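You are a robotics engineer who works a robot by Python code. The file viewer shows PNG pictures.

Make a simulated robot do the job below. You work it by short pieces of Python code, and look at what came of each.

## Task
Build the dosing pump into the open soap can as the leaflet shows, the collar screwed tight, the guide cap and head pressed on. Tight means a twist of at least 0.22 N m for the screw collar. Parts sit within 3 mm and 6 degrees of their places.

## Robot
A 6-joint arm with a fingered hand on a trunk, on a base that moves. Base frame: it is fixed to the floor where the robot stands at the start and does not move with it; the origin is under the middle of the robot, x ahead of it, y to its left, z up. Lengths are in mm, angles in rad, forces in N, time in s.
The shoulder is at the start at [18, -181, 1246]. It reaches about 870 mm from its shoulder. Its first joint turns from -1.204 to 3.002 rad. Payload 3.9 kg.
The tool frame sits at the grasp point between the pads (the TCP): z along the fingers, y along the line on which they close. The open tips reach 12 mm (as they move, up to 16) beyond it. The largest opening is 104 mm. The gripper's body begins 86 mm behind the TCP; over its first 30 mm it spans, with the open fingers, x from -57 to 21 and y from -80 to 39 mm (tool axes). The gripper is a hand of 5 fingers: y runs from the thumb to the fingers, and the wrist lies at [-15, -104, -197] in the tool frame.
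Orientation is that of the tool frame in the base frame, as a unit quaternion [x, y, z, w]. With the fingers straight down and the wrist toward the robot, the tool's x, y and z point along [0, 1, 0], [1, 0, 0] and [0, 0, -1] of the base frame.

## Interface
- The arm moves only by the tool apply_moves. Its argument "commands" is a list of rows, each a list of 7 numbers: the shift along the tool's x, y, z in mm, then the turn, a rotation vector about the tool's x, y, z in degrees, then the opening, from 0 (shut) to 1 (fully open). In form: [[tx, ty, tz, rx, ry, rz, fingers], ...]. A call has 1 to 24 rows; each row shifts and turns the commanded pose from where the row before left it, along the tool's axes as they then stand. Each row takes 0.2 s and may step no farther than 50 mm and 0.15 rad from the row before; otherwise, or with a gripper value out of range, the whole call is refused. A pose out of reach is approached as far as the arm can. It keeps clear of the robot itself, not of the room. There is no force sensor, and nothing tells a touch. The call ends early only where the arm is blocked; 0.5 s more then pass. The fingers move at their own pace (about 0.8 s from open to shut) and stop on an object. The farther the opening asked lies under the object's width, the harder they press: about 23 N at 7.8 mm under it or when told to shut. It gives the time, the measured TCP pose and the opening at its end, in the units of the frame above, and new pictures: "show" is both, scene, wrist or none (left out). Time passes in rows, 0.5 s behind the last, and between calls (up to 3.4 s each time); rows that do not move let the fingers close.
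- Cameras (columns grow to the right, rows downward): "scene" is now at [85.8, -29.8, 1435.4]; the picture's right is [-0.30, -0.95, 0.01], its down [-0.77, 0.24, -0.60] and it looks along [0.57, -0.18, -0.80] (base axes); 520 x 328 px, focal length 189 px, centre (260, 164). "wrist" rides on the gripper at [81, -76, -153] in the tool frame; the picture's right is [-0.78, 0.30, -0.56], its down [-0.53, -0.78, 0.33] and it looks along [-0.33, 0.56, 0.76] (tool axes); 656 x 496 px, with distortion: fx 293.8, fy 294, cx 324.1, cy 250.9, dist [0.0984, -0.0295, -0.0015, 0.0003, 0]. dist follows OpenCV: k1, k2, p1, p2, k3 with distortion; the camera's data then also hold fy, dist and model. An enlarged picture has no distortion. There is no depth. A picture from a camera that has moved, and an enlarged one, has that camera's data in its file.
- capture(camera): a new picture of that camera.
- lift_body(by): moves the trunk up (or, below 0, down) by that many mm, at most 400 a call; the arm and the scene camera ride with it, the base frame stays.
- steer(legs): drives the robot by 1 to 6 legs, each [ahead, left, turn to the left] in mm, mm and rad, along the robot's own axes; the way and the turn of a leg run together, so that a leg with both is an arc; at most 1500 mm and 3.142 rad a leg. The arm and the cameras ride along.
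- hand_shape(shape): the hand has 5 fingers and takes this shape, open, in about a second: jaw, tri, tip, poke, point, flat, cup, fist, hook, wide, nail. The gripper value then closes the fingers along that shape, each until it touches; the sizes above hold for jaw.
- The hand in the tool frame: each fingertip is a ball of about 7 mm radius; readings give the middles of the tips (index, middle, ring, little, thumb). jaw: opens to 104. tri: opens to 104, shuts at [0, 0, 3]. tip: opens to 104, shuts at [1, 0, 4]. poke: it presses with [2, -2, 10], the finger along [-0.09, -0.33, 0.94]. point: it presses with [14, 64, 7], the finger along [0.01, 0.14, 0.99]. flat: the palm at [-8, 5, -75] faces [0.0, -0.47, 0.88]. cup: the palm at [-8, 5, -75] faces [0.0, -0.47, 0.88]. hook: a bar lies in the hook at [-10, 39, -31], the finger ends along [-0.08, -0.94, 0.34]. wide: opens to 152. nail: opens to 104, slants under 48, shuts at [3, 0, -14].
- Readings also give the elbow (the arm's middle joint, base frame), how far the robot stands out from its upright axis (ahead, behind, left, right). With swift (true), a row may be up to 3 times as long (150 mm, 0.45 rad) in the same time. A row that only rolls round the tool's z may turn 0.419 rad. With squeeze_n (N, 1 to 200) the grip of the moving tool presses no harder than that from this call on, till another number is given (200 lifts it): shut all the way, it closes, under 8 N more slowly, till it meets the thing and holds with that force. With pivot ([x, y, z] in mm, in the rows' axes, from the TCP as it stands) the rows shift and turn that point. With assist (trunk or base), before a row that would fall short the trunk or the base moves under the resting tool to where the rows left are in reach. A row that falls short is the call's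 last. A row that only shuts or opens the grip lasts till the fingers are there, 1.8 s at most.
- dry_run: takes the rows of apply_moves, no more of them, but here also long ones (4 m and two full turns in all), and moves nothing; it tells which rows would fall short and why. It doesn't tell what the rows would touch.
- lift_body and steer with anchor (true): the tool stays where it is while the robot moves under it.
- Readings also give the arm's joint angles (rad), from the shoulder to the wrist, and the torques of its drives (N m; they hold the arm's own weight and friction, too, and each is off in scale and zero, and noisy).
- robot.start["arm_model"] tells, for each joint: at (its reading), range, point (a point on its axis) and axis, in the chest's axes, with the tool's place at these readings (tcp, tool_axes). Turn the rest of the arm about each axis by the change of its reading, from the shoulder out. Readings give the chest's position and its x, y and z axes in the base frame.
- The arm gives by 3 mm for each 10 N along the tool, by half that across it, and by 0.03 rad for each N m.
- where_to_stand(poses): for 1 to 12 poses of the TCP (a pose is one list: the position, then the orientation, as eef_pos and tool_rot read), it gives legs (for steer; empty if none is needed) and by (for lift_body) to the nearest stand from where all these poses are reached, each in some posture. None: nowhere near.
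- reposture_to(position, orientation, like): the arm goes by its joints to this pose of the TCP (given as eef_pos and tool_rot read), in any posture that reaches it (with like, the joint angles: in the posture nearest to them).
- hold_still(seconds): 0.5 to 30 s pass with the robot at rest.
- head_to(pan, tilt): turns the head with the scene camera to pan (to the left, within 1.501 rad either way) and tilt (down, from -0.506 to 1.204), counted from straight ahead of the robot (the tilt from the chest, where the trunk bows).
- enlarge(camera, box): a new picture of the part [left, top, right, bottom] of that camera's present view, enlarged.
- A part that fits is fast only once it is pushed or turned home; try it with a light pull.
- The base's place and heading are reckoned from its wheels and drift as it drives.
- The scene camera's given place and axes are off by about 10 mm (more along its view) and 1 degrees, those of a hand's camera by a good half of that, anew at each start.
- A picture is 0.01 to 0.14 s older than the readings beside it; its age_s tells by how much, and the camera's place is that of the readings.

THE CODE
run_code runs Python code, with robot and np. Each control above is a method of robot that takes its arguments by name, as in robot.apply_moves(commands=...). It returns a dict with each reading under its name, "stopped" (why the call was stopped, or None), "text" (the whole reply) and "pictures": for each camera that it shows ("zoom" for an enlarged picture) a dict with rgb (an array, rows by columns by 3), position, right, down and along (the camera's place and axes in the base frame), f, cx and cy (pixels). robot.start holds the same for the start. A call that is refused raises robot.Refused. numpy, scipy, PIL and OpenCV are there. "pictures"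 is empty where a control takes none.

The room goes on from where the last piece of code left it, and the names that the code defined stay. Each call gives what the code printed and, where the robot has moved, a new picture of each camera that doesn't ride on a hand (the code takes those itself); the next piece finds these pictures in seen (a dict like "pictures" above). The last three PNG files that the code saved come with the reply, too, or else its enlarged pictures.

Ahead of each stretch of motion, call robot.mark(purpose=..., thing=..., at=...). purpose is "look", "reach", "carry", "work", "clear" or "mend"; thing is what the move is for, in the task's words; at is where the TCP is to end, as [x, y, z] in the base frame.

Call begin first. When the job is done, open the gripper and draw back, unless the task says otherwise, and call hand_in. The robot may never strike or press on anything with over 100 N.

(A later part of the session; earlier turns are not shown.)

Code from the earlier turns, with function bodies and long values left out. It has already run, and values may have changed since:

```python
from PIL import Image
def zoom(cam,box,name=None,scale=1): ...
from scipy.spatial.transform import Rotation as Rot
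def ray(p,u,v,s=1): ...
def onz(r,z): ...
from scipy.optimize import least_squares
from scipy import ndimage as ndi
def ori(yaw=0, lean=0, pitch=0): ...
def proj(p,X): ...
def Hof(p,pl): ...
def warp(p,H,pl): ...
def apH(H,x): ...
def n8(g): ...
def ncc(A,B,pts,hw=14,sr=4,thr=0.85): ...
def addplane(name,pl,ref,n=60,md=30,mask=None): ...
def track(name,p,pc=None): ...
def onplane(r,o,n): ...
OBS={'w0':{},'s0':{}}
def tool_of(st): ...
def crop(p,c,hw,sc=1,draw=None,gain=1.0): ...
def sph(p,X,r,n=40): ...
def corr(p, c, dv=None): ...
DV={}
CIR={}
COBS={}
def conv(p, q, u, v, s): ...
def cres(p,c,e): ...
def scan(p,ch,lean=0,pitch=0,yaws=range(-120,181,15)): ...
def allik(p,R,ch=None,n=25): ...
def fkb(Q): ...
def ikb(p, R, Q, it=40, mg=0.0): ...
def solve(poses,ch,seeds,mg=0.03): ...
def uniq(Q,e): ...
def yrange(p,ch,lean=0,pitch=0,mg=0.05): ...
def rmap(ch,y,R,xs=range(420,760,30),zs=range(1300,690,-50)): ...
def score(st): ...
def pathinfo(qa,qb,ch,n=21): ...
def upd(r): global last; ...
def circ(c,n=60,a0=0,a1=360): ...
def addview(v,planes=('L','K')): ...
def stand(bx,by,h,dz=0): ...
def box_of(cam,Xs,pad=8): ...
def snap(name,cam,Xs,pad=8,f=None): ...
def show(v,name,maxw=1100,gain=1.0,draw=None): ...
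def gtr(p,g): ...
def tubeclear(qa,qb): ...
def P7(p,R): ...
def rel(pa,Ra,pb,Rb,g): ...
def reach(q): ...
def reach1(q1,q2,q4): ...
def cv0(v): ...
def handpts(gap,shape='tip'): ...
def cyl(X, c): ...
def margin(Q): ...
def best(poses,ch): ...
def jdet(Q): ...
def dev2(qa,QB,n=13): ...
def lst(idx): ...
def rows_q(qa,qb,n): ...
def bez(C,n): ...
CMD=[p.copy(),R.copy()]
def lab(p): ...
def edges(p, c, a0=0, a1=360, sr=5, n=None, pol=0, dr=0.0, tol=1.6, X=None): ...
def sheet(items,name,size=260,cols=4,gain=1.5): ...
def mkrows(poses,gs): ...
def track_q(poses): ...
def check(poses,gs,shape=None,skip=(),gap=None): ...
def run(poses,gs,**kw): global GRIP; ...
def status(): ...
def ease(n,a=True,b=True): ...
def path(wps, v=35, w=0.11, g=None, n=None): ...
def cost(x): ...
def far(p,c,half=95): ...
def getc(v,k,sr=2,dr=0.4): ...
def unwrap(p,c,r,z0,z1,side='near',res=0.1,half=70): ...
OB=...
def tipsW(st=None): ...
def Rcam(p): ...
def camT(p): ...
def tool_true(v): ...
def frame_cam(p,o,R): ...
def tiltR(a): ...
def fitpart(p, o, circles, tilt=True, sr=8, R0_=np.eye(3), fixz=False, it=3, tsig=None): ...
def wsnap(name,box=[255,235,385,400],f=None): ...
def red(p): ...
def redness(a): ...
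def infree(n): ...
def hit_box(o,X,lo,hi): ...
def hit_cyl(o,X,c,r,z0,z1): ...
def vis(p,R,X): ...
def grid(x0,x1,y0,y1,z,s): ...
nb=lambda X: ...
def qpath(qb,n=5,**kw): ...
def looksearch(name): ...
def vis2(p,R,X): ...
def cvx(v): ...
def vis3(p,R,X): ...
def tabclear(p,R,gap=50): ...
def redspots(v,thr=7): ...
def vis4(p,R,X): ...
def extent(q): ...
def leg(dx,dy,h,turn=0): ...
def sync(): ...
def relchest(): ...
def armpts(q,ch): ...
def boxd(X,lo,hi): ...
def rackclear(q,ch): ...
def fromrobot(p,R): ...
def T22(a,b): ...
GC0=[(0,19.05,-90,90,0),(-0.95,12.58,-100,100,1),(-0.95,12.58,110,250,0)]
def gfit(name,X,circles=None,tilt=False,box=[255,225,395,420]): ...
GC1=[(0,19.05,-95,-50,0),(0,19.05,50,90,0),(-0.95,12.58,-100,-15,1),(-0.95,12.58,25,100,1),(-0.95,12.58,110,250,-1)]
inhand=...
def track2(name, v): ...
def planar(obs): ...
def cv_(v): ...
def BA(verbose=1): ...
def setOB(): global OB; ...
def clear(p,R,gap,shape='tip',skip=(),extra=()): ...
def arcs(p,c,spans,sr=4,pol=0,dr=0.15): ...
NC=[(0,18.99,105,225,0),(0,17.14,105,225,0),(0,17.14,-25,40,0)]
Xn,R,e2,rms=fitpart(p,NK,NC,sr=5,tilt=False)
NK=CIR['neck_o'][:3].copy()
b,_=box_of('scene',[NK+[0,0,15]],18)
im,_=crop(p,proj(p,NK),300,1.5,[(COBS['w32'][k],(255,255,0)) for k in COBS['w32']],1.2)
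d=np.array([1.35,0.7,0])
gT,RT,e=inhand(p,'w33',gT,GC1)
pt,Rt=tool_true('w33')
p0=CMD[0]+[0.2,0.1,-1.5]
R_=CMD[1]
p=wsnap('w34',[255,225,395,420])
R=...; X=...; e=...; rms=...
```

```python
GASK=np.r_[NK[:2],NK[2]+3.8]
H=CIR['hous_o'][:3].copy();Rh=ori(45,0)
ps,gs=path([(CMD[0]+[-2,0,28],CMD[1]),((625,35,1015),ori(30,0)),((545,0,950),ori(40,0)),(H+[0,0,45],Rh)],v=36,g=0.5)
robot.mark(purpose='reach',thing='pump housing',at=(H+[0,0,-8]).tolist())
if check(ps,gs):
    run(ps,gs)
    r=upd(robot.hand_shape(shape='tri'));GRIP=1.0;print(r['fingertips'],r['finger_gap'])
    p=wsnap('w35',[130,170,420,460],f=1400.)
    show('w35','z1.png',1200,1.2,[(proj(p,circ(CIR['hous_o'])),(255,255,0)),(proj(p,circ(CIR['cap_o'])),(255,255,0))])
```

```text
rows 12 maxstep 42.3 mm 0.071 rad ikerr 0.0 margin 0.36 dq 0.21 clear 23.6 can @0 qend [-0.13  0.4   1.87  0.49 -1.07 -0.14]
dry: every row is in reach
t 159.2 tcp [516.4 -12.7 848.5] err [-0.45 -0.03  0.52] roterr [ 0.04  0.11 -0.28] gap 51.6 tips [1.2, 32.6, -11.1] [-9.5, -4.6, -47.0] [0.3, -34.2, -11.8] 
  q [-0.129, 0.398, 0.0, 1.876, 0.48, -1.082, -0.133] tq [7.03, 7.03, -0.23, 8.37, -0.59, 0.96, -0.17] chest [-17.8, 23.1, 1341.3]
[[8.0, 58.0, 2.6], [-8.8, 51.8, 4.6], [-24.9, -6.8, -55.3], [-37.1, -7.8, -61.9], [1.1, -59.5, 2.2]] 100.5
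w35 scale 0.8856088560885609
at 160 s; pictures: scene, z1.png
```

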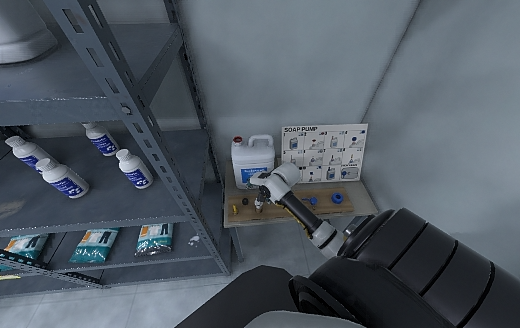

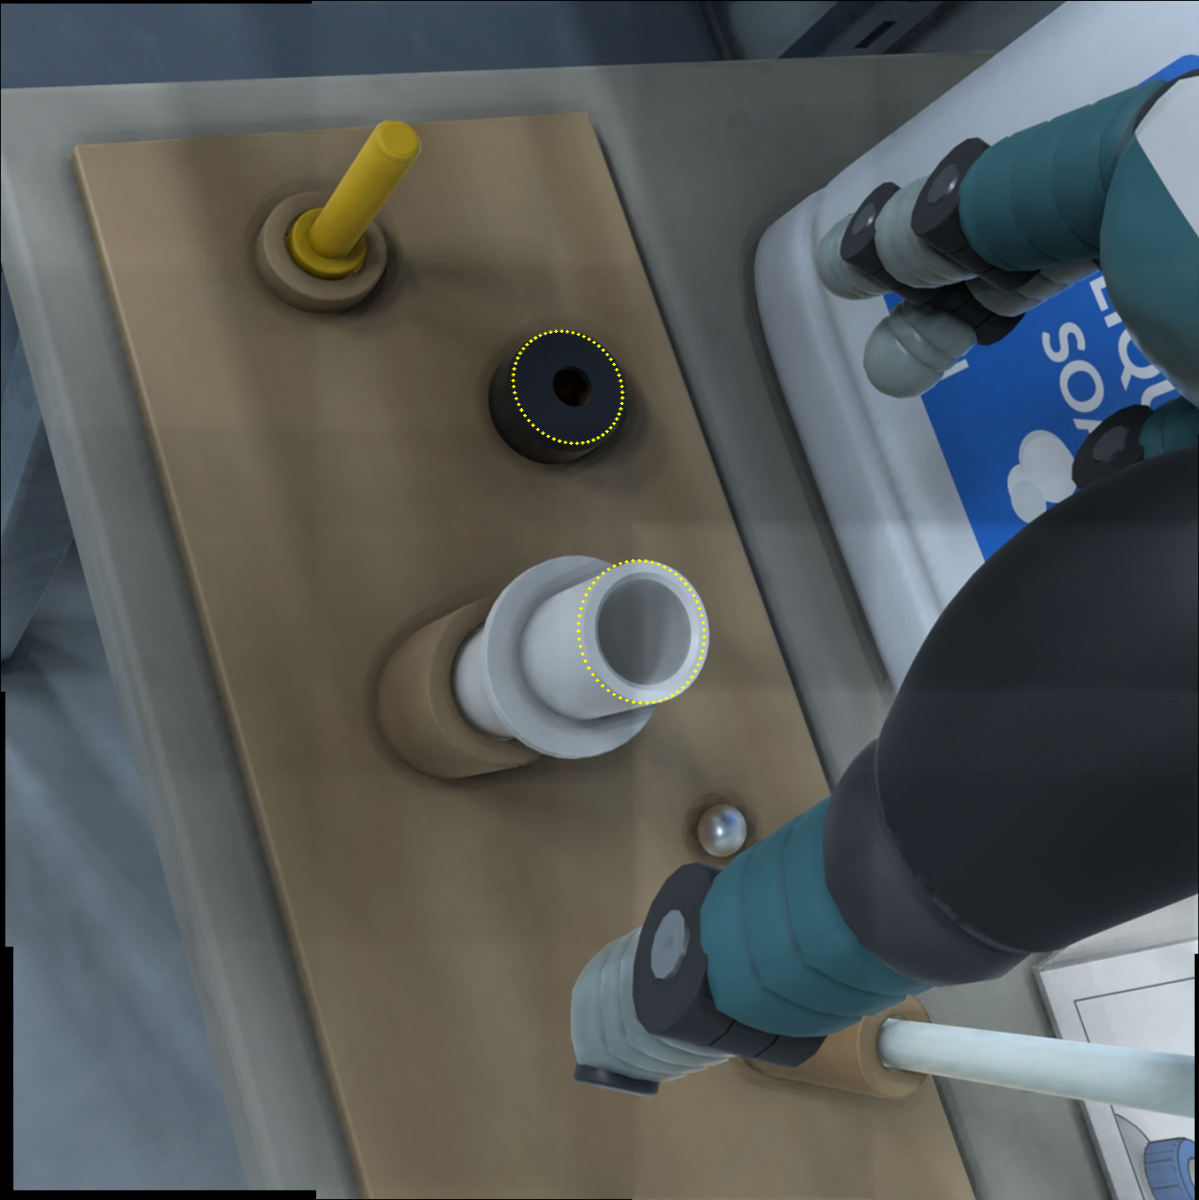

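```python
s_=0.8856088560885609
OBS['w35']={'m_ball':np.array([722.5,830.5])/s_,'m_pist':np.array([397,141.5])/s_,'m_b1':np.array([588,112.])/s_}
for k in ('hous_o','cap_i','cap_o'): getc('w35',k,6,0.2)
BA(0);H=CIR['hous_o'][:3].copy();pt,Rt=tool_true('w35');print(H,pt,pt-CMD[0],{k:np.sqrt(np.mean(cres(cv_('w35'),CIR[k],e)**2)).round(2) for k,e in COBS['w35'].items()})
TRI=np.array([-0.2,1.0,3.5])
pg=H+[0,0,-12]-Rh@TRI-(pt-CMD[0]);ps,gs=path([(pg+[0,0,18],Rh),(pg,Rh)],v=14,g=[0.42,0.40])
if check(ps,gs,skip=('hous',)):
    run(ps,gs)
    p=wsnap('w36',[245,225,395,410]);T=tipsW()
    HC=[(0,12.05,-60,60,0),(0,12.05,110,250,0),(-0.9,9.0,-180,180,1)]
    X,R,e,rms=fitpart(p,H,HC[:2],sr=8,tilt=False);pt,Rt=tool_true('w36');print(X,rms,'in tool',Rt.T@(X-pt))
    show('w36','z1.png',1000,1.2,[(e,(255,255,0))])
```

```text
[516.93 -12.7  803.1 ] [516.55 -13.71 849.51] [-0.3  -1.03  1.53] {'hous_o': np.float64(0.24), 'cap_i': np.float64(0.32), 'cap_o': np.float64(0.3)}
rows 6 maxstep 12.5 mm 0.000 rad ikerr 0.0 margin 0.30 dq 0.04 clear 39.1 tube @2 qend [-0.11  0.34  1.68  0.49 -0.94 -0.26]
dry: every row is in reach
t 161.9 tcp [517.2 -13.  793.7] err [ 0.81 -0.77  0.63] roterr [-0.06  0.15 -0.28] gap 44.0 tips [7.6, 27.8, 4.1] [-8.9, 26.9, 2.5] [0.2, -27.6, 2.3] 
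  q [-0.11, 0.33, 0.0, 1.703, 0.469, -0.956, -0.239] tq [6.79, 6.7, -0.16, 9.25, -0.48, 1.03, -0.09] chest [-17.8, 23.3, 1341.3]
[516.87 -11.78 803.19] 0.15278920325482637 in tool [-0.64  0.84 -7.5 ]
w36 scale 0.9115770282588879
at 162 s; pictures: scene, z1.png
```

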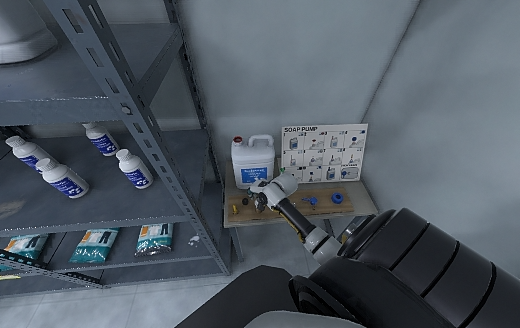

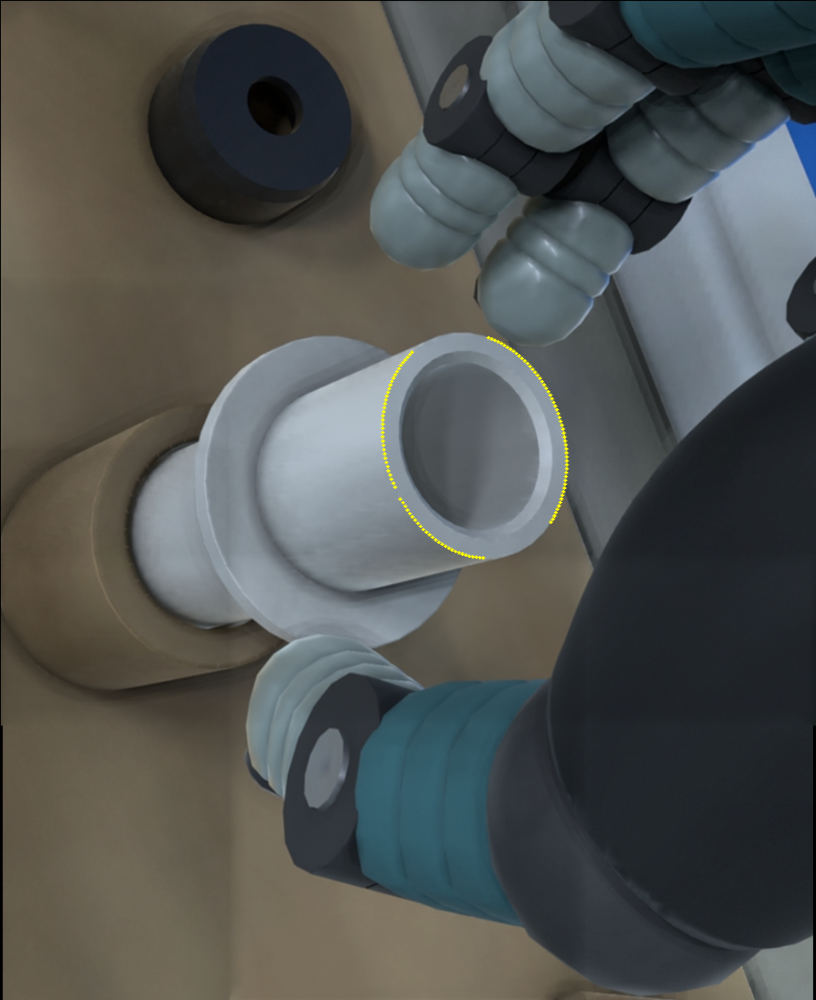

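```python
def fitcirc(p,o,dz,r,spans,pol=0,sr=6,dr=0.8):
    # coaxial circle: fit its height and radius only
    c=np.array([o[0],o[1],o[2]+dz,r])
    for k in range(2):
        e=arcs(p,c,spans,sr if k==0 else 1.5,pol,dr if k==0 else 0.1)
        s=least_squares(lambda x:cres(p,np.r_[c[:2],x],e),c[2:],loss='soft_l1',f_scale=0.4);c[2:]=s.x
    print('dz %.2f r %.2f rms %.2f n %d'%(c[2]-o[2],c[3],np.sqrt(np.mean(s.fun**2)),len(e)));return e
p=cv_('w36');es=[fitcirc(p,X,-1,9,[(-180,180)],1,3,0.5),fitcirc(p,X,0,10,[(-60,60)],0,1,0.3),fitcirc(p,X,-27,18.7,[(45,90),(270,300)],-1,3),fitcirc(p,X,-27,18.7,[(135,200)],0,2,0.3),fitcirc(p,X,-30,18.7,[(120,215)],0,3,0.3)]
show('w36','z2.png',1000,1.2,[(np.vstack(es),(255,255,0))])
P=(CMD[0].copy(),CMD[1]);run([P,P,P],[0,0,0],squeeze_n=10)
robot.mark(purpose='carry',thing='pump housing',at=(GASK+[0,0,21]).tolist())
ps=[(P[0]+[0,0,z],P[1]) for z in (4,12,24,38,50,58)];run(ps,[0]*6)
p=wsnap('w37',[195,235,395,410]);show('w37','z1.png',1100,1.3)
```

```text
dz -1.03 r 9.02 rms 0.19 n 74
dz -0.02 r 10.04 rms 0.26 n 48
dz -27.42 r 18.61 rms 0.21 n 48
dz -27.45 r 18.37 rms 0.22 n 44
dz -29.59 r 18.81 rms 0.46 n 63
w36 scale 0.9115770282588879
t 164.2 tcp [515.8 -12.6 794.8] err [-0.59 -0.37  1.73] roterr [-0.06  0.15 -0.28] gap 16.0 tips [8.5, 10.9, 4.4] [-9.3, 13.0, 3.2] [-0.4, -19.0, 2.9] 
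  q [-0.112, 0.33, 0.0, 1.703, 0.469, -0.953, -0.239] tq [7.02, 6.55, -0.2, 8.92, -0.49, 1.03, -0.11] chest [-17.8, 23.3, 1341.3]
t 165.8 tcp [516.5 -11.1 852.8] err [0.11 1.13 1.73] roterr [ 0.11 -0.04  0.18] gap 15.3 tips [8.6, 12.0, 4.2] [-9.3, 13.0, 3.2] [-0.4, -19.0, 2.9] 
  q [-0.129, 0.4, 0.0, 1.887, 0.483, -1.089, -0.138] tq [7.05, 7.78, -0.07, 8.87, -0.55, 1.0, -0.08] chest [-17.8, 23.1, 1341.3]
w37 scale 0.9267059814658803
at 166 s; pictures: scene, z2.png, z1.png
```

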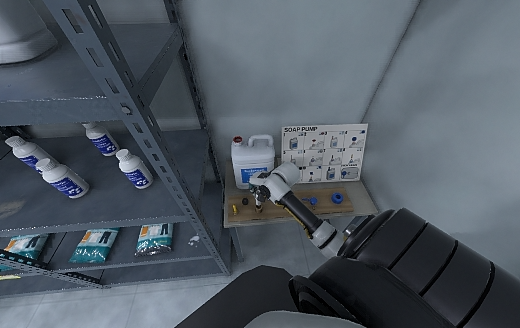

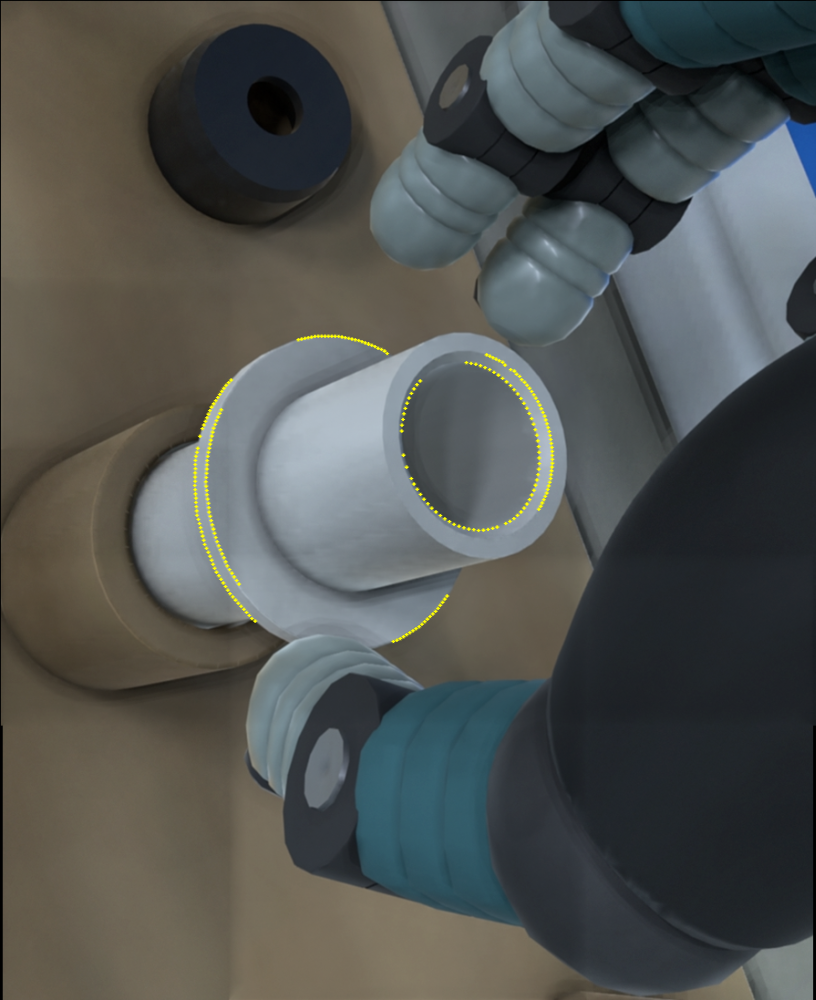

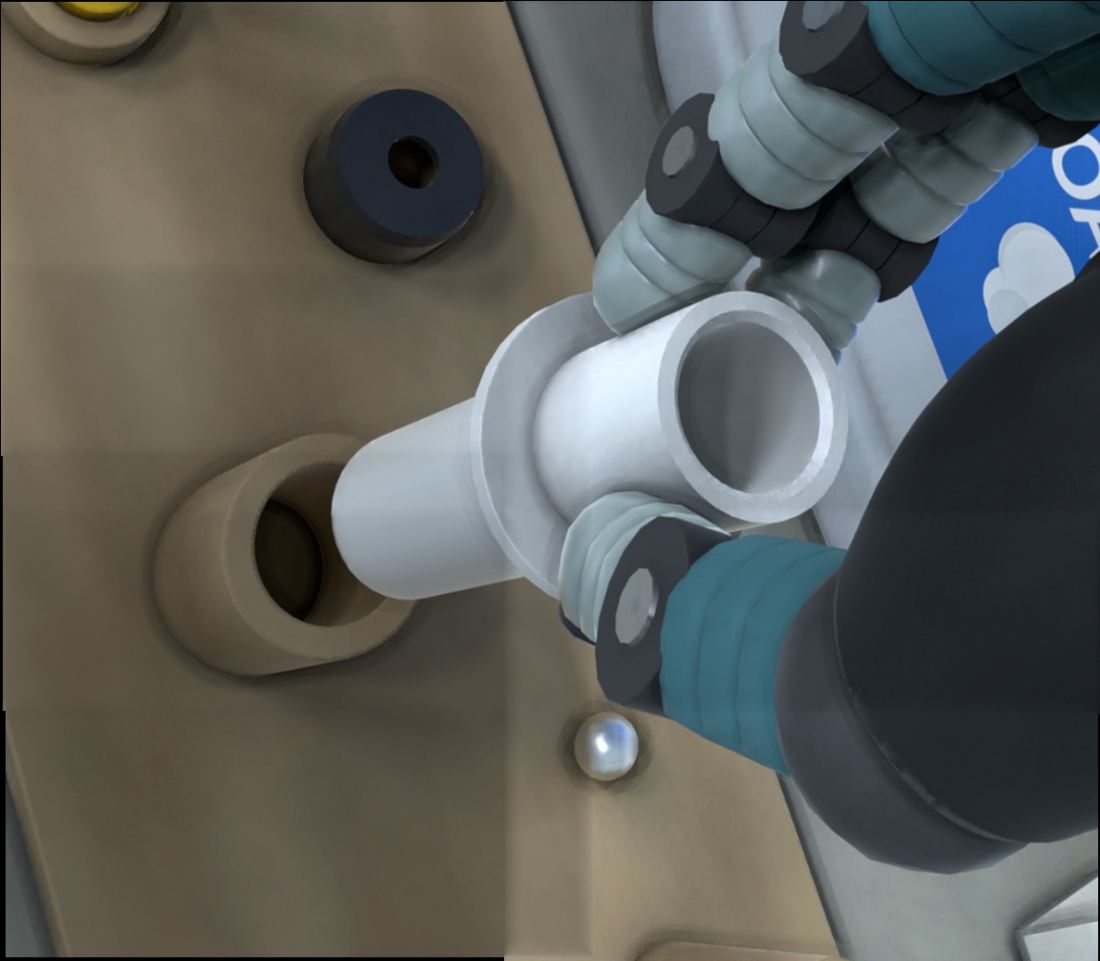

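```python
HC=[(0,12.05,-75,-10,0),(0,12.05,25,90,0),(0,12.05,130,230,0),(-1.0,9.02,-180,180,1),(-27.4,18.55,60,100,-1),(-27.4,18.55,125,200,0),(-29.9,18.55,115,205,0)]
HC[0]=(0,12.05,-75,5,0);HC[1]=(0,12.05,50,90,0)
p=cv_('w37');pt,Rt=tool_true('w37');X0=onz(ray(p,752/.9267,405/.9267),pt[2]+7.5)
hT,RT,e=inhand(p,'w37',Rt.T@(X0-pt),HC,RT=Rt.T)
q=frame_cam(p,pt+Rt@hT,Rt@RT)
o,d=ray(q,332/.9267,512/.9267);print([np.hypot(*onz((o,d),z)[:2]).round(1) for z in (-75,-80,-85,-90)])
def silh(q,r,z0,z1,sides=(1,-1),sr=6,n=14):
    # edge points on the two outline lines of a cylinder along q's z axis
    L=lab(q);c=q['position'];D=np.hypot(c[0],c[1]);a=np.arctan2(c[1],c[0]);out=[]
    for s in sides:
        b=a+s*np.arccos(r/D);P=np.c_[np.full(n,r*np.cos(b)),np.full(n,r*np.sin(b)),np.linspace(z0,z1,n)];u=proj(q,P)
        t=u[-1]-u[0];t/=np.linalg.norm(t);nr=np.array([t[1],-t[0]]);ss=np.arange(-sr,sr+.01,0.25)
        Pp=u[:,None]+ss[None,:,None]*nr
        pr=sum(np.stack([ndi.map_coordinates(L[...,i],[Pp[...,1]+o*t[1],Pp[...,0]+o*t[0]],order=1,mode='nearest') for i in range(3)],-1) for o in(-2,0,2))/3
        gm=np.linalg.norm(np.gradient(ndi.gaussian_filter1d(pr,2,axis=1),axis=1),axis=2);j=np.clip(gm.argmax(1),1,len(ss)-2);i=np.arange(n)
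        sv_=ss[j]+0.125*(gm[i,j-1]-gm[i,j+1])/np.minimum(gm[i,j-1]-2*gm[i,j]+gm[i,j+1],-1e-6)
        w=np.ones(n);A=np.c_[np.ones(n),np.linspace(-1,1,n)];r_=sv_-np.median(sv_)
        for _ in range(6): w=1/np.sqrt(1+(r_/0.5)**2);x=np.linalg.lstsq(A*w[:,None],sv_*w,rcond=None)[0];r_=sv_-A@x
        out.append((u+sv_[:,None]*nr)[np.abs(r_)<1])
    return np.vstack(out)
def sres(q,r,e):
    d=q['along']+np.outer((e[:,0]-q['cx'])/q['f'],q['right'])+np.outer((e[:,1]-q['cy'])/q['f'],q['down']);c=q['position']
    h=np.hypot(d[:,0],d[:,1]);dist=np.abs(c[0]*d[:,1]-c[1]*d[:,0])/h;depth=np.hypot(c[0],c[1])/h
    return (dist-r)*q['f']/depth
def fitall(p,o,R,circles,cyls,sr=5,it=3,prior=None,tilt=True):
    o=np.array(o,float);lab(p)
    for k in range(it):
        q=frame_cam(p,o,R);s0=sr if k==0 else 2
        es=[edges(q,np.array([0,0,c[0],c[1]]),*(far(q,np.zeros(4),0)[0]+np.array(c[2:4])),sr=s0,pol=c[4],dr=0.2 if k==0 else 0.08) for c in circles]
        ls=[silh(q,c[0],c[1],c[2],c[3],sr=s0*1.5+1) for c in cyls]
        def f(x):
            oo=o+x[:3];RR=R@tiltR(x[3:]*tilt/50);q=frame_cam(p,oo,RR)
            r=[cres(q,np.array([0,0,c[0],c[1]]),e)/np.sqrt(max(len(e)/10,1)) for c,e in zip(circles,es) if len(e)]+[sres(q,c[0],e)/np.sqrt(max(len(e)/10,1)) for c,e in zip(cyls,ls) if len(e)]+[x*1e-3]
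            if prior: r.append(0.25*np.atleast_1d(prior(oo,RR)))
            return np.concatenate(r)
        s=least_squares(f,np.zeros(5),loss='soft_l1',f_scale=0.25);o=o+s.x[:3];R=R@tiltR(s.x[3:]*tilt/50)
    return o,R,np.vstack(es+ls),np.sqrt(np.mean(s.fun**2))
HY=[(12.05,-58,-78,(1,-1))]
o,R,e,rms=fitall(p,pt+Rt@hT,Rt@RT,HC,HY);print(Rt.T@(o-pt),Rt.T@R[:,2],rms)
q=frame_cam(p,o,R);eb=fitcirc(q,np.zeros(3),-83,12,[(105,255)],0,8,0.5)
show('w37','z1.png',1100,1.3,[(e,(255,255,0)),(eb,(0,255,0))])
```

```text
in tool [-0.69 -0.34 -7.83] axis in tool [ 0.01 -0.02 -1.  ] rms 0.75
[np.float64(17.6), np.float64(15.7), np.float64(13.7), np.float64(11.8)]
[-0.63 -0.38 -7.93] [ 0.01 -0.02 -1.  ] 0.33891113950871127
dz -85.98 r 12.38 rms 1.13 n 18
w37 scale 0.9267059814658803
at 166 s; pictures: z1.png
```

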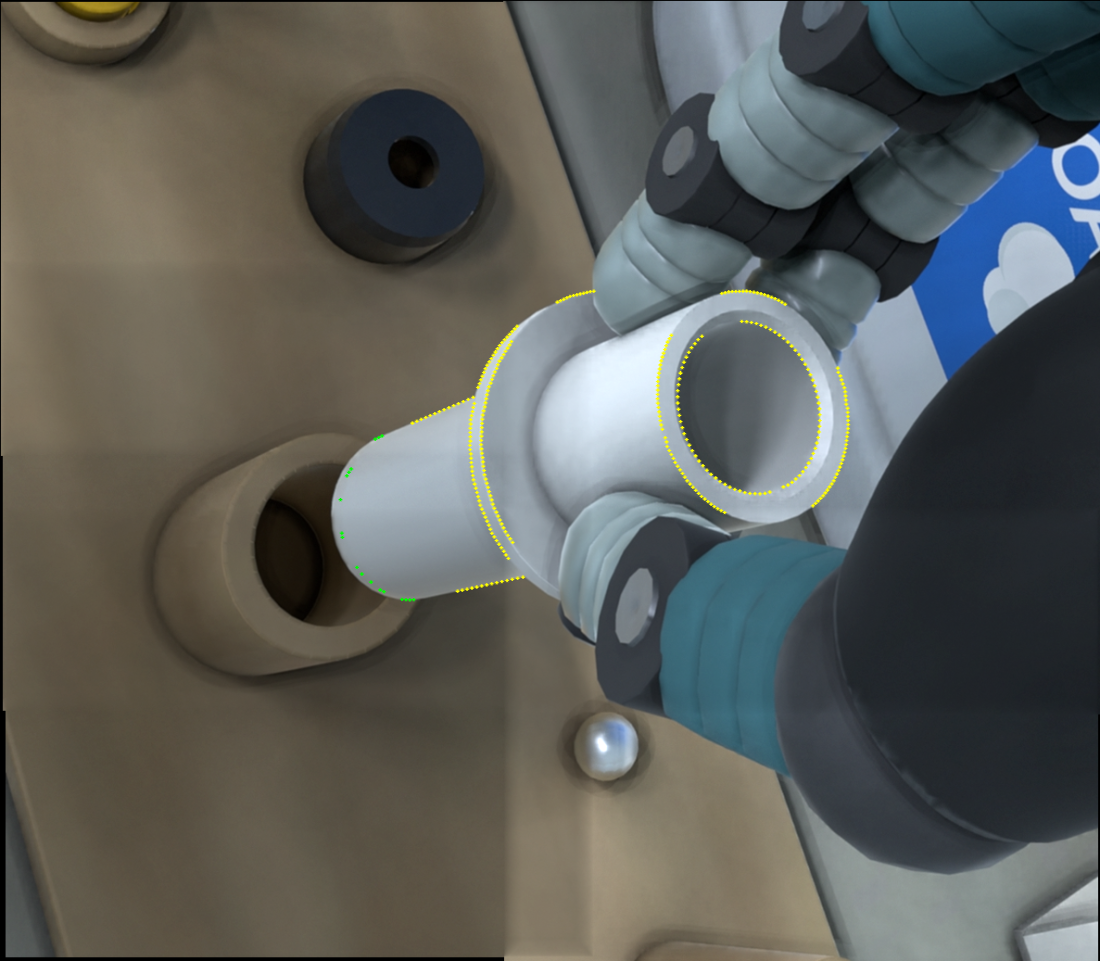

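```python
eb=fitcirc(q,np.zeros(3),-89.5,12,[(105,255)],0,4,0.3)
hT,RT=Rt.T@(o-pt),Rt.T@R
def upright(yaw,axT,lean=0,pitch=0):
    R=ori(yaw,lean,pitch);a=R@axT;v=np.cross(a,[0,0,1.]);return Rot.from_rotvec(v/max(np.linalg.norm(v),1e-9)*np.arcsin(min(1,np.linalg.norm(v)))).as_matrix()@R
Rn=upright(45,RT[:,2]);pn=GASK+[0,0,95.7+10]-Rn@hT+[-0.3,0.3,0]
ps,gs=path([((535,0,960),Rh),((600,32,1075),Rn),(pn+[-25,-6,8],Rn),(pn,Rn)],v=30,g=0)
if check(ps,gs,gap=24,skip=('hous',)):
    run(ps,gs);OB.pop('hous');OB['hh']=[(H[0],H[1],18,741)]
    p=wsnap('w38',[195,235,395,410]);pt,Rt=tool_true('w38')
    o,R,e,rms=fitall(p,pt+Rt@hT,Rt@RT,HC,HY);print(Rt.T@(o-pt),Rt.T@R[:,2],rms,'top',o,'bottom',o-95.7*R[:,2])
    show('w38','z1.png',1100,1.2,[(e,(255,255,0)),(proj(p,circ(np.r_[GASK,19.05])),(0,255,0))])
    snap('s38','scene',[GASK+[0,0,110],GASK+[0,0,-30]],pad=16);show('s38','z2.png',1000,1.4)
```

```text
dz -89.63 r 12.09 rms 0.19 n 57
rows 15 maxstep 31.6 mm 0.005 rad ikerr 0.0 margin 0.30 dq 0.14 clear 50.0 tube @0 qend [ 0.79  0.36  1.38  0.5  -1.59 -0.25]
dry: every row is in reach
t 169.9 tcp [ 704.7   60.1 1088. ] err [-1.74  0.05  0.37] roterr [-0.14 -0.07  0.08] gap 15.5 tips [8.6, 12.0, 4.2] [-9.3, 13.0, 3.2] [0.8, -19.2, 3.2] 
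  q [0.782, 0.349, 0.0, 1.421, 0.489, -1.609, -0.243] tq [16.52, 6.47, -0.01, 8.72, -0.3, 0.94, -0.08] chest [-15.4, 22.8, 1339.8]
[-0.8  -0.26 -7.98] [ 0.01 -0.02 -1.  ] 0.3670633044093007 top [ 704.82   59.32 1096.56] bottom [ 704.54   58.82 1000.86]
w38 scale 0.9267059814658803
s38 scale 1
at 170 s; pictures: scene, z1.png, z2.png
```

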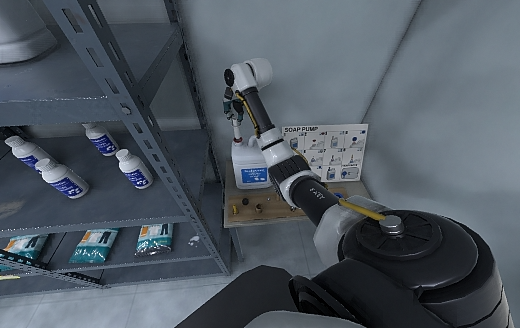

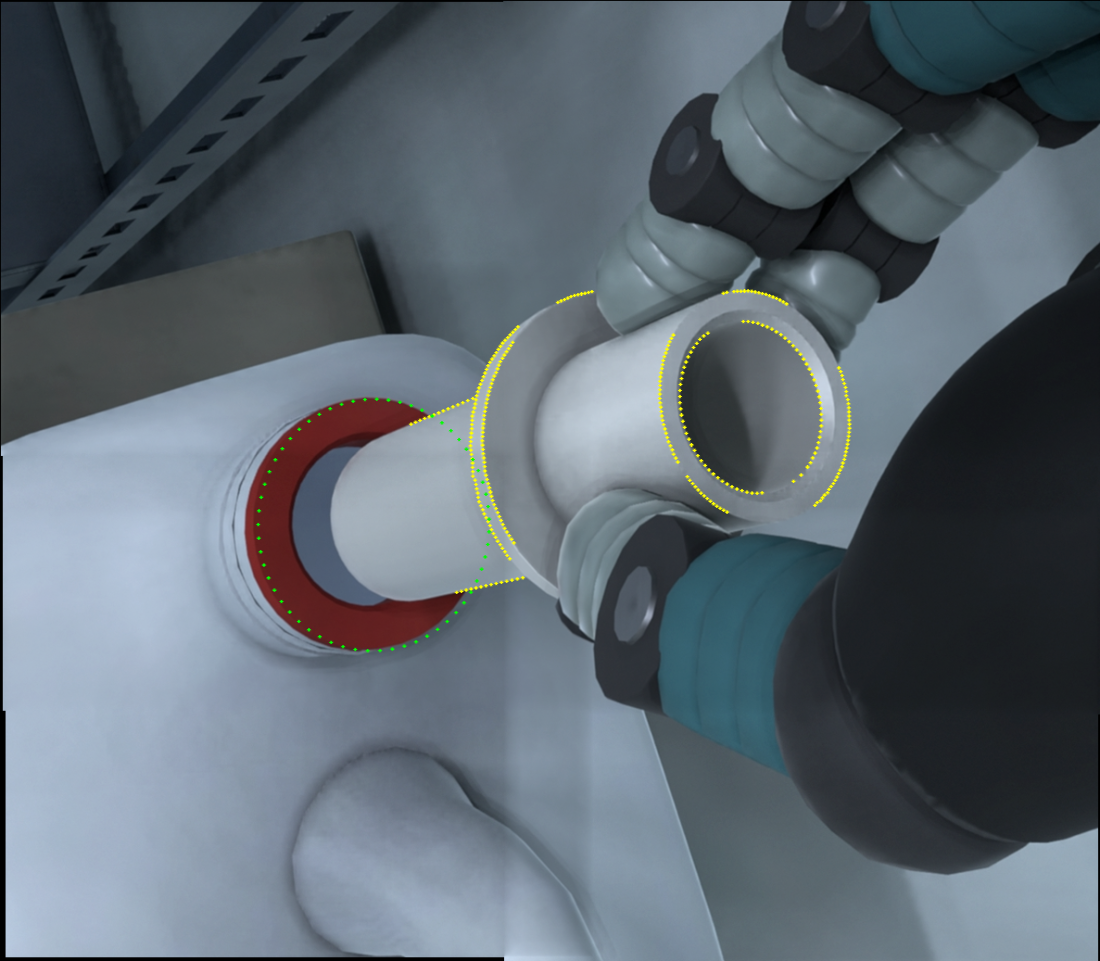

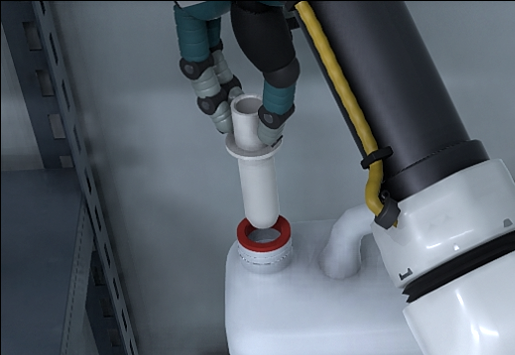

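```python
import inspect
status()
print(CMD, GRIP)
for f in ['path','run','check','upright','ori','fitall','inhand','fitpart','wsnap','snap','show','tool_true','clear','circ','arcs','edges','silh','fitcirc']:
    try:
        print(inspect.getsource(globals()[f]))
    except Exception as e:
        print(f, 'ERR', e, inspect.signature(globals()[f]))
```

```text
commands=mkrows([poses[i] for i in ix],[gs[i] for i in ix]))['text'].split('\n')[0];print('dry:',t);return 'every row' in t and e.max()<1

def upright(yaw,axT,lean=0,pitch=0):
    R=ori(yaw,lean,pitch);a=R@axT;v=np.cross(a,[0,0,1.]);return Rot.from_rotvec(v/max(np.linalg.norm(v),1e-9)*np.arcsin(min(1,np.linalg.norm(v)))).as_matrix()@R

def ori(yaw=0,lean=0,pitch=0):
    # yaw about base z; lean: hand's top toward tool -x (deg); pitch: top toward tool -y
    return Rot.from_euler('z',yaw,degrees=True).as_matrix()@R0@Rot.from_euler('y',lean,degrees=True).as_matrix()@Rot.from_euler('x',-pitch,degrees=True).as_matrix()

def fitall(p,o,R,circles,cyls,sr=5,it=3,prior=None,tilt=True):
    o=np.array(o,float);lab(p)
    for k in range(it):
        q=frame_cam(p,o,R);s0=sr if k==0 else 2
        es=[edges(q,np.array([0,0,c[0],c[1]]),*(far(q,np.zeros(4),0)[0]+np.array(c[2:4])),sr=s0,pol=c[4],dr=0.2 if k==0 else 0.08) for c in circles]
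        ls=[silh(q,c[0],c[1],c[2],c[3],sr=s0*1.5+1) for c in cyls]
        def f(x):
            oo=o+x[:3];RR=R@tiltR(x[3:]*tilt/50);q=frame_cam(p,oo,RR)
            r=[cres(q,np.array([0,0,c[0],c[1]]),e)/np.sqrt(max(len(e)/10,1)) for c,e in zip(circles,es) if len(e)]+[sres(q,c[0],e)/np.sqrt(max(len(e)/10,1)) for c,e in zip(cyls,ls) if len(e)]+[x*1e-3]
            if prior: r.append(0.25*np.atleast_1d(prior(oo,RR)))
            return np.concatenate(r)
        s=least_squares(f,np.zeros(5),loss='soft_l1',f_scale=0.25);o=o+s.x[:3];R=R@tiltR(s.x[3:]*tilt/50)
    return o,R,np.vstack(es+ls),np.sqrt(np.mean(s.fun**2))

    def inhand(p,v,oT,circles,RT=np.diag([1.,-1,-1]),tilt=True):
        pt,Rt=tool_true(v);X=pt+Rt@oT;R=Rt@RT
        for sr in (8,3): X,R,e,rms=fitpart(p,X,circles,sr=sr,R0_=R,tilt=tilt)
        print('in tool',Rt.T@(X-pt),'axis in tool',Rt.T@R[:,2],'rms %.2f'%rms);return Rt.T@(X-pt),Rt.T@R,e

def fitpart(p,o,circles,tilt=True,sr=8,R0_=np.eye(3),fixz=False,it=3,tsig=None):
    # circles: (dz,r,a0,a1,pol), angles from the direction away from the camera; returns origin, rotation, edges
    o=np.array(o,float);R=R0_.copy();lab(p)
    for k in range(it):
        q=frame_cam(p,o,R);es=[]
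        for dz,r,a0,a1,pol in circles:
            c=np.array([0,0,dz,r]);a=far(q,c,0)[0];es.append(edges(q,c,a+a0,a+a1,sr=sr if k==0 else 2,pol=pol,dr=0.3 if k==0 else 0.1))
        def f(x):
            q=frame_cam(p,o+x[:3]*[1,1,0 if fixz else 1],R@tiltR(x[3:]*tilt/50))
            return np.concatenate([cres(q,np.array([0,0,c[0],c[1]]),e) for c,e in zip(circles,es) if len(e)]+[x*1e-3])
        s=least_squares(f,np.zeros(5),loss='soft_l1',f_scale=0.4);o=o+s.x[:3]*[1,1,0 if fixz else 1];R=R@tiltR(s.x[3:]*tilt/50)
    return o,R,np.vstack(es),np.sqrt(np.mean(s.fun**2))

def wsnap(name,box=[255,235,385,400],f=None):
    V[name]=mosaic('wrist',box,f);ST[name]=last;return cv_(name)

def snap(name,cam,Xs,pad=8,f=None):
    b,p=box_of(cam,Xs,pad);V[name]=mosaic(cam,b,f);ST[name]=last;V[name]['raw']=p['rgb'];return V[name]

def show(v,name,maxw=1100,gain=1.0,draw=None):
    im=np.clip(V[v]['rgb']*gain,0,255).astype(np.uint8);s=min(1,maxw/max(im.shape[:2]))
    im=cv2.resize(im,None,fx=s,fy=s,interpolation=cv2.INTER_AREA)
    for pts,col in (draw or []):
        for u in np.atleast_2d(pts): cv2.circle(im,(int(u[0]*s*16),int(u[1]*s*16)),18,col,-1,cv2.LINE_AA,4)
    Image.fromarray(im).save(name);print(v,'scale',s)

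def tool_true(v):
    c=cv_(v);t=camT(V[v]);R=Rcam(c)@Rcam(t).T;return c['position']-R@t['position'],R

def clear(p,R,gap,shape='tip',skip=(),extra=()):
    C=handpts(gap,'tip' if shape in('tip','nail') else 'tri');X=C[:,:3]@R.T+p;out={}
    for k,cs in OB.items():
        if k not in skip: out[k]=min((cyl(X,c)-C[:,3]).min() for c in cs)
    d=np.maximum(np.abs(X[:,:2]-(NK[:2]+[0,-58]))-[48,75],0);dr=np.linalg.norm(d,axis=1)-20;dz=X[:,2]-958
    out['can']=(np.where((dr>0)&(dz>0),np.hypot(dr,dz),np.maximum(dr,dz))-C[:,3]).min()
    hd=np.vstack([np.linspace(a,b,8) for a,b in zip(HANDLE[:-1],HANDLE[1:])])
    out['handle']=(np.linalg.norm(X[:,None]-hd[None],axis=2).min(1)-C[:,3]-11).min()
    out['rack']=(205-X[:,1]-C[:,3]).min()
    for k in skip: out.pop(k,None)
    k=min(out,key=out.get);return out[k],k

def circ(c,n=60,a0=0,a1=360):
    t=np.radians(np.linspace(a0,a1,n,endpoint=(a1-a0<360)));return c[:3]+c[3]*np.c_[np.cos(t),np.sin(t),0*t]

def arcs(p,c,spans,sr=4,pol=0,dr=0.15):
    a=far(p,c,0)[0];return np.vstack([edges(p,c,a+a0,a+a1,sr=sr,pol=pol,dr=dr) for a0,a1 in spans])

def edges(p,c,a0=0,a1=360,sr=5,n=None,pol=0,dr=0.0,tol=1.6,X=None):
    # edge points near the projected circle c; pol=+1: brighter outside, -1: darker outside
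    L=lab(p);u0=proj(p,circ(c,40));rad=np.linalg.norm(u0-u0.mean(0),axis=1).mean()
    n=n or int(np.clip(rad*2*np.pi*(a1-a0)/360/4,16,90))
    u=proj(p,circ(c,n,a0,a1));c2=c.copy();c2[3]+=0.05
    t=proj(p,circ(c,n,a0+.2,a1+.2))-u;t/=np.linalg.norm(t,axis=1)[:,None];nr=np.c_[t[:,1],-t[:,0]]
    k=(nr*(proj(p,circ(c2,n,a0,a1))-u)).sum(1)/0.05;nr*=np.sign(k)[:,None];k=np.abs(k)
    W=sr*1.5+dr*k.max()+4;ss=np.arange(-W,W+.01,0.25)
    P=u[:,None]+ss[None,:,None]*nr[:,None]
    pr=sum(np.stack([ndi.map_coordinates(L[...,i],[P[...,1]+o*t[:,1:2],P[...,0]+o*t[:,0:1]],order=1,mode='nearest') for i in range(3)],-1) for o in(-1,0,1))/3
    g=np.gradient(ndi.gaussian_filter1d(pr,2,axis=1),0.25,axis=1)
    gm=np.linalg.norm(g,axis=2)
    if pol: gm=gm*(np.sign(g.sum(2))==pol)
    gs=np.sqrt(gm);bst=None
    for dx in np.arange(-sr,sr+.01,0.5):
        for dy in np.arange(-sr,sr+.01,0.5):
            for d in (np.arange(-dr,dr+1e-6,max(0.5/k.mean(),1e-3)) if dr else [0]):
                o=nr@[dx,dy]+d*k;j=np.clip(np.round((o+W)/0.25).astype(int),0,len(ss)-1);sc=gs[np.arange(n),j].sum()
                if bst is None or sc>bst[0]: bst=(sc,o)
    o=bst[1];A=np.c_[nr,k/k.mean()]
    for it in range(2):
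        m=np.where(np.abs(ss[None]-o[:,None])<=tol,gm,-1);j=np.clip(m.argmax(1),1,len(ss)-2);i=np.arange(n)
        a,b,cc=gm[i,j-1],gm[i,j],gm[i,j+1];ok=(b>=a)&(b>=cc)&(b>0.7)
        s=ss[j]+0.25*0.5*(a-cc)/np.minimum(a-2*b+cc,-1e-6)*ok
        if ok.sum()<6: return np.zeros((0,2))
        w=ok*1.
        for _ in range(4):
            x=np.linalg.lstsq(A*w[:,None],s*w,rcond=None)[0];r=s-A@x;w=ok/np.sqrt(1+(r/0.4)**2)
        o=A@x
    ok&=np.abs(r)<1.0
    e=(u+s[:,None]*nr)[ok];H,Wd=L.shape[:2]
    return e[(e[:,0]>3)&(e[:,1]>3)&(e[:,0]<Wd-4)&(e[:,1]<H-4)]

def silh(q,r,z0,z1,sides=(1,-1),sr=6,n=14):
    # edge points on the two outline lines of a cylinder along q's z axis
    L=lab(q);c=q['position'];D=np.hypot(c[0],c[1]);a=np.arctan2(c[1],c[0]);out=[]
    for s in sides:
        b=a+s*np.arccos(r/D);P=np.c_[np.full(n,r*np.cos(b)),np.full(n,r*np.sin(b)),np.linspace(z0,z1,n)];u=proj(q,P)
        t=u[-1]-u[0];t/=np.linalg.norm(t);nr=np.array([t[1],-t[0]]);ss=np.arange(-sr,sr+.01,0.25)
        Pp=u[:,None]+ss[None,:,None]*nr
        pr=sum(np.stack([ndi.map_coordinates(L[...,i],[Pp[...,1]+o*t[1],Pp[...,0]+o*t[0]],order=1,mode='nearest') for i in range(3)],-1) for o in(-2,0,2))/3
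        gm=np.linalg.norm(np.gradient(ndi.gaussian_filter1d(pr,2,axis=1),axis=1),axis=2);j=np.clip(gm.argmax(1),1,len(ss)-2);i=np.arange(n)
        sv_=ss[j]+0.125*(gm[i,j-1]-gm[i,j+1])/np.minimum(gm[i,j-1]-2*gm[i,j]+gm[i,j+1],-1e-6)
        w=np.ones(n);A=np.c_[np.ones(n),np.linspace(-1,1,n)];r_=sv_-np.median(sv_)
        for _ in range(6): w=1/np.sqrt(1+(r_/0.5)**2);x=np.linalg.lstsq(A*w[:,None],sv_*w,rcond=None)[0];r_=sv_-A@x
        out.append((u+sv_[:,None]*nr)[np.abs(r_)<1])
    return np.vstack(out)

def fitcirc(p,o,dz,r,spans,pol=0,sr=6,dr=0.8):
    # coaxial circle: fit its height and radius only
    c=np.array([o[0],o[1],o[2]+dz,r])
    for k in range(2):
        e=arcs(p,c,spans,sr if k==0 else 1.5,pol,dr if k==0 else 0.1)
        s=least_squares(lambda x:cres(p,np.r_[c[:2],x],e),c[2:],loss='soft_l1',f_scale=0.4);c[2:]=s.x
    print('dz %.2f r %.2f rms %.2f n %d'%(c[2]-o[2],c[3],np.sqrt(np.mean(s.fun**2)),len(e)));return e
at 170 s; pictures: none, as the robot has not moved
```

```python
status()
print(CMD, GRIP)
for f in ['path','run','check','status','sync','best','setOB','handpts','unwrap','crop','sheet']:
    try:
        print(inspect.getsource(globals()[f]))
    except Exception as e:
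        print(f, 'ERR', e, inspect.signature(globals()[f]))
print(HC,HY,GC0,GC1)
print(OB)
```

```text
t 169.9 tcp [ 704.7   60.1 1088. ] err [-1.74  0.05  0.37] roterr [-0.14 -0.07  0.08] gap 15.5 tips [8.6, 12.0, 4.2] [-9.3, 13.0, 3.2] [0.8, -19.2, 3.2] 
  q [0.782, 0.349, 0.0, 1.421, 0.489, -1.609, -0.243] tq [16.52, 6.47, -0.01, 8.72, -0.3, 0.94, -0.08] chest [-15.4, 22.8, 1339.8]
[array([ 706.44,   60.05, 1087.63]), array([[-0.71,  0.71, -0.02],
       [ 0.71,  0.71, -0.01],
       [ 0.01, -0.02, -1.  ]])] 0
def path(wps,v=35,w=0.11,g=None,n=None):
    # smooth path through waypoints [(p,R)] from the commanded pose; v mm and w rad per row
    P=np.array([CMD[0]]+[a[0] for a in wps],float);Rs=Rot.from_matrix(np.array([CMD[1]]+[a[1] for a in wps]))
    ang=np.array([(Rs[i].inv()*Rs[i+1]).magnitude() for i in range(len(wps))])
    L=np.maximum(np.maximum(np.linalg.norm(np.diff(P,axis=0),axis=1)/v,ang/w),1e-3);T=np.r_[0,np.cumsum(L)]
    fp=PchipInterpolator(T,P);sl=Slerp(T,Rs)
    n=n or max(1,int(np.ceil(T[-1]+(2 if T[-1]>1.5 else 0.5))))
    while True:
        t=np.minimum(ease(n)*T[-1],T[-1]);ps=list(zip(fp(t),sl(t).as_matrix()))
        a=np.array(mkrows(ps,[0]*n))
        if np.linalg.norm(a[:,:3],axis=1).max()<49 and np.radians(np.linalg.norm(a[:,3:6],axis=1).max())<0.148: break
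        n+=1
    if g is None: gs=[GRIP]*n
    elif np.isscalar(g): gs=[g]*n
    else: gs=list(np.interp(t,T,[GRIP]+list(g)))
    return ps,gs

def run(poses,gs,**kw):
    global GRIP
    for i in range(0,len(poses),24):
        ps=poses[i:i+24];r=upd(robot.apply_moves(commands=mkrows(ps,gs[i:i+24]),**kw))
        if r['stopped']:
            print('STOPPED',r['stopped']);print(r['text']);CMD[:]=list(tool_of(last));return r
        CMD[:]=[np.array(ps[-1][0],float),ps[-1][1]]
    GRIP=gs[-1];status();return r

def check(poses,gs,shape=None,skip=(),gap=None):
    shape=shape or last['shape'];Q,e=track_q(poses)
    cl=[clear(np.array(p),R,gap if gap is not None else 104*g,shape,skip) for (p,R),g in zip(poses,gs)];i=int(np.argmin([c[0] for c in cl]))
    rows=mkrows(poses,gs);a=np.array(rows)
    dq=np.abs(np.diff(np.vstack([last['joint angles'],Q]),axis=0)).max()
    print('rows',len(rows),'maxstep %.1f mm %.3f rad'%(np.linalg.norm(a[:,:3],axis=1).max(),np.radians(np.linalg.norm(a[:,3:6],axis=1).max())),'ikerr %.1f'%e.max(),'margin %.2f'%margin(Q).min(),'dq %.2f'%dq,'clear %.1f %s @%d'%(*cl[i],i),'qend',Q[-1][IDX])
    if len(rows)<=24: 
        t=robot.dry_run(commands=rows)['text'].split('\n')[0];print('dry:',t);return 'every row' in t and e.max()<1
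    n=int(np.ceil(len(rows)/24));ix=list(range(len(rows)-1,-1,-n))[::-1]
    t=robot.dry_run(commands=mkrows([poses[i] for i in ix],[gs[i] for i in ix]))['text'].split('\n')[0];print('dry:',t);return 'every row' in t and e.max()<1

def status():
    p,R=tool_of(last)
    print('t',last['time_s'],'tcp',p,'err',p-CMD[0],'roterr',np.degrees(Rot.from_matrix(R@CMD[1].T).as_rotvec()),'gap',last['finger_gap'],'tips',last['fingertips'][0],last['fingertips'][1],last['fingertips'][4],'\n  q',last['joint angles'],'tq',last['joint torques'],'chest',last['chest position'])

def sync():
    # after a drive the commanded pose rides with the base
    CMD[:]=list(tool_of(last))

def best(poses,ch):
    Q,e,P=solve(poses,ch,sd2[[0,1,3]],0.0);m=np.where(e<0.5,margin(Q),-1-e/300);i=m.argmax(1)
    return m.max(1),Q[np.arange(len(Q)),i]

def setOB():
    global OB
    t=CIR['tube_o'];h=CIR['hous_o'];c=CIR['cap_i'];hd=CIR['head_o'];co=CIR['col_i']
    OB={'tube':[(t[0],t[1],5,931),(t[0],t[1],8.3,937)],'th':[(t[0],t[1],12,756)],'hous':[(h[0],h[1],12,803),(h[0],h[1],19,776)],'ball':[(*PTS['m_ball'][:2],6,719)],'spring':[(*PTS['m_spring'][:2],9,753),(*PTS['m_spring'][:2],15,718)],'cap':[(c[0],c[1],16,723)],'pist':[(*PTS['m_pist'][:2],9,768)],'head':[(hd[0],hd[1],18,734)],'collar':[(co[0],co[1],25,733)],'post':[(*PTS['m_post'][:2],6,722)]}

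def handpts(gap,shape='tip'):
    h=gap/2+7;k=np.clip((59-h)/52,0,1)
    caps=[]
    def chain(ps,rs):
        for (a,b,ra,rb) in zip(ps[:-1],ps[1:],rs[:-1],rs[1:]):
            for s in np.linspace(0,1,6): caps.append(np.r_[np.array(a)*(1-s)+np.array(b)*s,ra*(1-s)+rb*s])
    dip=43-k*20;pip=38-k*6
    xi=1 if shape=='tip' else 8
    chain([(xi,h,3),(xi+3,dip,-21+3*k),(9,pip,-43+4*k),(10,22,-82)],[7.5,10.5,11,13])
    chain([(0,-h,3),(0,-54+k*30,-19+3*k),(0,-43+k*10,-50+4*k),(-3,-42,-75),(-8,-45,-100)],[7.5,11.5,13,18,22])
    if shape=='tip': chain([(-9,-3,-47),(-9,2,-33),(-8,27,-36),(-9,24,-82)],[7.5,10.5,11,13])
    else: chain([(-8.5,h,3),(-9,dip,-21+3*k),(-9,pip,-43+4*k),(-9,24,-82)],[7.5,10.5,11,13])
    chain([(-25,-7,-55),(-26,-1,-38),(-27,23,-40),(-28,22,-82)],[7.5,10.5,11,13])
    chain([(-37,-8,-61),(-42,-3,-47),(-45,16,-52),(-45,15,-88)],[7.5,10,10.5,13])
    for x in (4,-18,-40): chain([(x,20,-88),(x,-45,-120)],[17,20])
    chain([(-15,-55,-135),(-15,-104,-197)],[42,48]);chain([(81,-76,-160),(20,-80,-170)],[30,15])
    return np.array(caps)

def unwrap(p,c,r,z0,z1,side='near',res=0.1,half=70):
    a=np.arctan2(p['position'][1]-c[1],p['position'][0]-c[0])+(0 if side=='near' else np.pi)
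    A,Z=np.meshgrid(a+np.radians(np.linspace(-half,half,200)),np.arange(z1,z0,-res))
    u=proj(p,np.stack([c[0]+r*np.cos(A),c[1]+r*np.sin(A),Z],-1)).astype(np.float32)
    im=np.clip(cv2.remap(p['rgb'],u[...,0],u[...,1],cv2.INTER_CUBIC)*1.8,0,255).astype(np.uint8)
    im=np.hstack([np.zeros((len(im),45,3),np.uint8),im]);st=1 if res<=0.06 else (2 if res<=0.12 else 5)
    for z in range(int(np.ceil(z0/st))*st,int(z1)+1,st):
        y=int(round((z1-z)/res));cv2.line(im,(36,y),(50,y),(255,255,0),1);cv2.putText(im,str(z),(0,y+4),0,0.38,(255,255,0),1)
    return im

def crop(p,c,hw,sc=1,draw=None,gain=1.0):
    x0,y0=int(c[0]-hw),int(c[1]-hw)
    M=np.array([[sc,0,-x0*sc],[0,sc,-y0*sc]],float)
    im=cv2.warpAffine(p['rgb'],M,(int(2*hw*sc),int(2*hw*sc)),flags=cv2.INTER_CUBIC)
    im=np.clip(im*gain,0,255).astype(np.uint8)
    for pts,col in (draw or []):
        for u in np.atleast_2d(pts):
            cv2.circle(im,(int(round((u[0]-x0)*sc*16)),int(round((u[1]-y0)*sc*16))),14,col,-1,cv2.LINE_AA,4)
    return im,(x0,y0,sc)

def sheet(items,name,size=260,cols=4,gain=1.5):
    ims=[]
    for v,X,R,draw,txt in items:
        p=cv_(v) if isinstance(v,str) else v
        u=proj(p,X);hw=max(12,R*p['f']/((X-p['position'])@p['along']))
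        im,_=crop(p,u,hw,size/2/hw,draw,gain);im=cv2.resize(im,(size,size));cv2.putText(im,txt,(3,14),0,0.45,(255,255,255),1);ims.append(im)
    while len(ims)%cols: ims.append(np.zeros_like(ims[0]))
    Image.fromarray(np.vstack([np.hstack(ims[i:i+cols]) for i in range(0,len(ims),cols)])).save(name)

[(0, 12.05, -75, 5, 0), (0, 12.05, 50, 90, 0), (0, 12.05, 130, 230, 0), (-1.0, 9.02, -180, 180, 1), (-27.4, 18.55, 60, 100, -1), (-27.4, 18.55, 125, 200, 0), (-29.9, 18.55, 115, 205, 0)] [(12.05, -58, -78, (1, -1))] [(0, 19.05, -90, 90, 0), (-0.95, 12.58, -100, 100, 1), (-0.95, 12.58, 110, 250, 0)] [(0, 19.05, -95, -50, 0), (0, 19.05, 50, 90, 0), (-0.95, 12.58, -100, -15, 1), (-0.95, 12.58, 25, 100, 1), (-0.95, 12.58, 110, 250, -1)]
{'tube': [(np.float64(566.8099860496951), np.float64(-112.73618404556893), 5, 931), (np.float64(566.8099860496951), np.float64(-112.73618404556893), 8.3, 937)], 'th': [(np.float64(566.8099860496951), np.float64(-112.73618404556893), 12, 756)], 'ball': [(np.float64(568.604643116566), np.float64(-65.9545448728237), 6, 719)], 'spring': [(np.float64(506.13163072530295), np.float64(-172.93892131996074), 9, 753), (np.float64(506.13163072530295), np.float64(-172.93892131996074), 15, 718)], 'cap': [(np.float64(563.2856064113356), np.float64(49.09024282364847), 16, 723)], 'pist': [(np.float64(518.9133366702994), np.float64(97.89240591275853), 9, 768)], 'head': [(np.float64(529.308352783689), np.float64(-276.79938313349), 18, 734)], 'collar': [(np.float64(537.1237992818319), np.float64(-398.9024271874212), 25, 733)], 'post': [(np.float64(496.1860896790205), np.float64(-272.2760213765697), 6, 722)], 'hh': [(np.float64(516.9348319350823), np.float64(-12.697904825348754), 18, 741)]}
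at 170 s; pictures: none, as the robot has not moved
```

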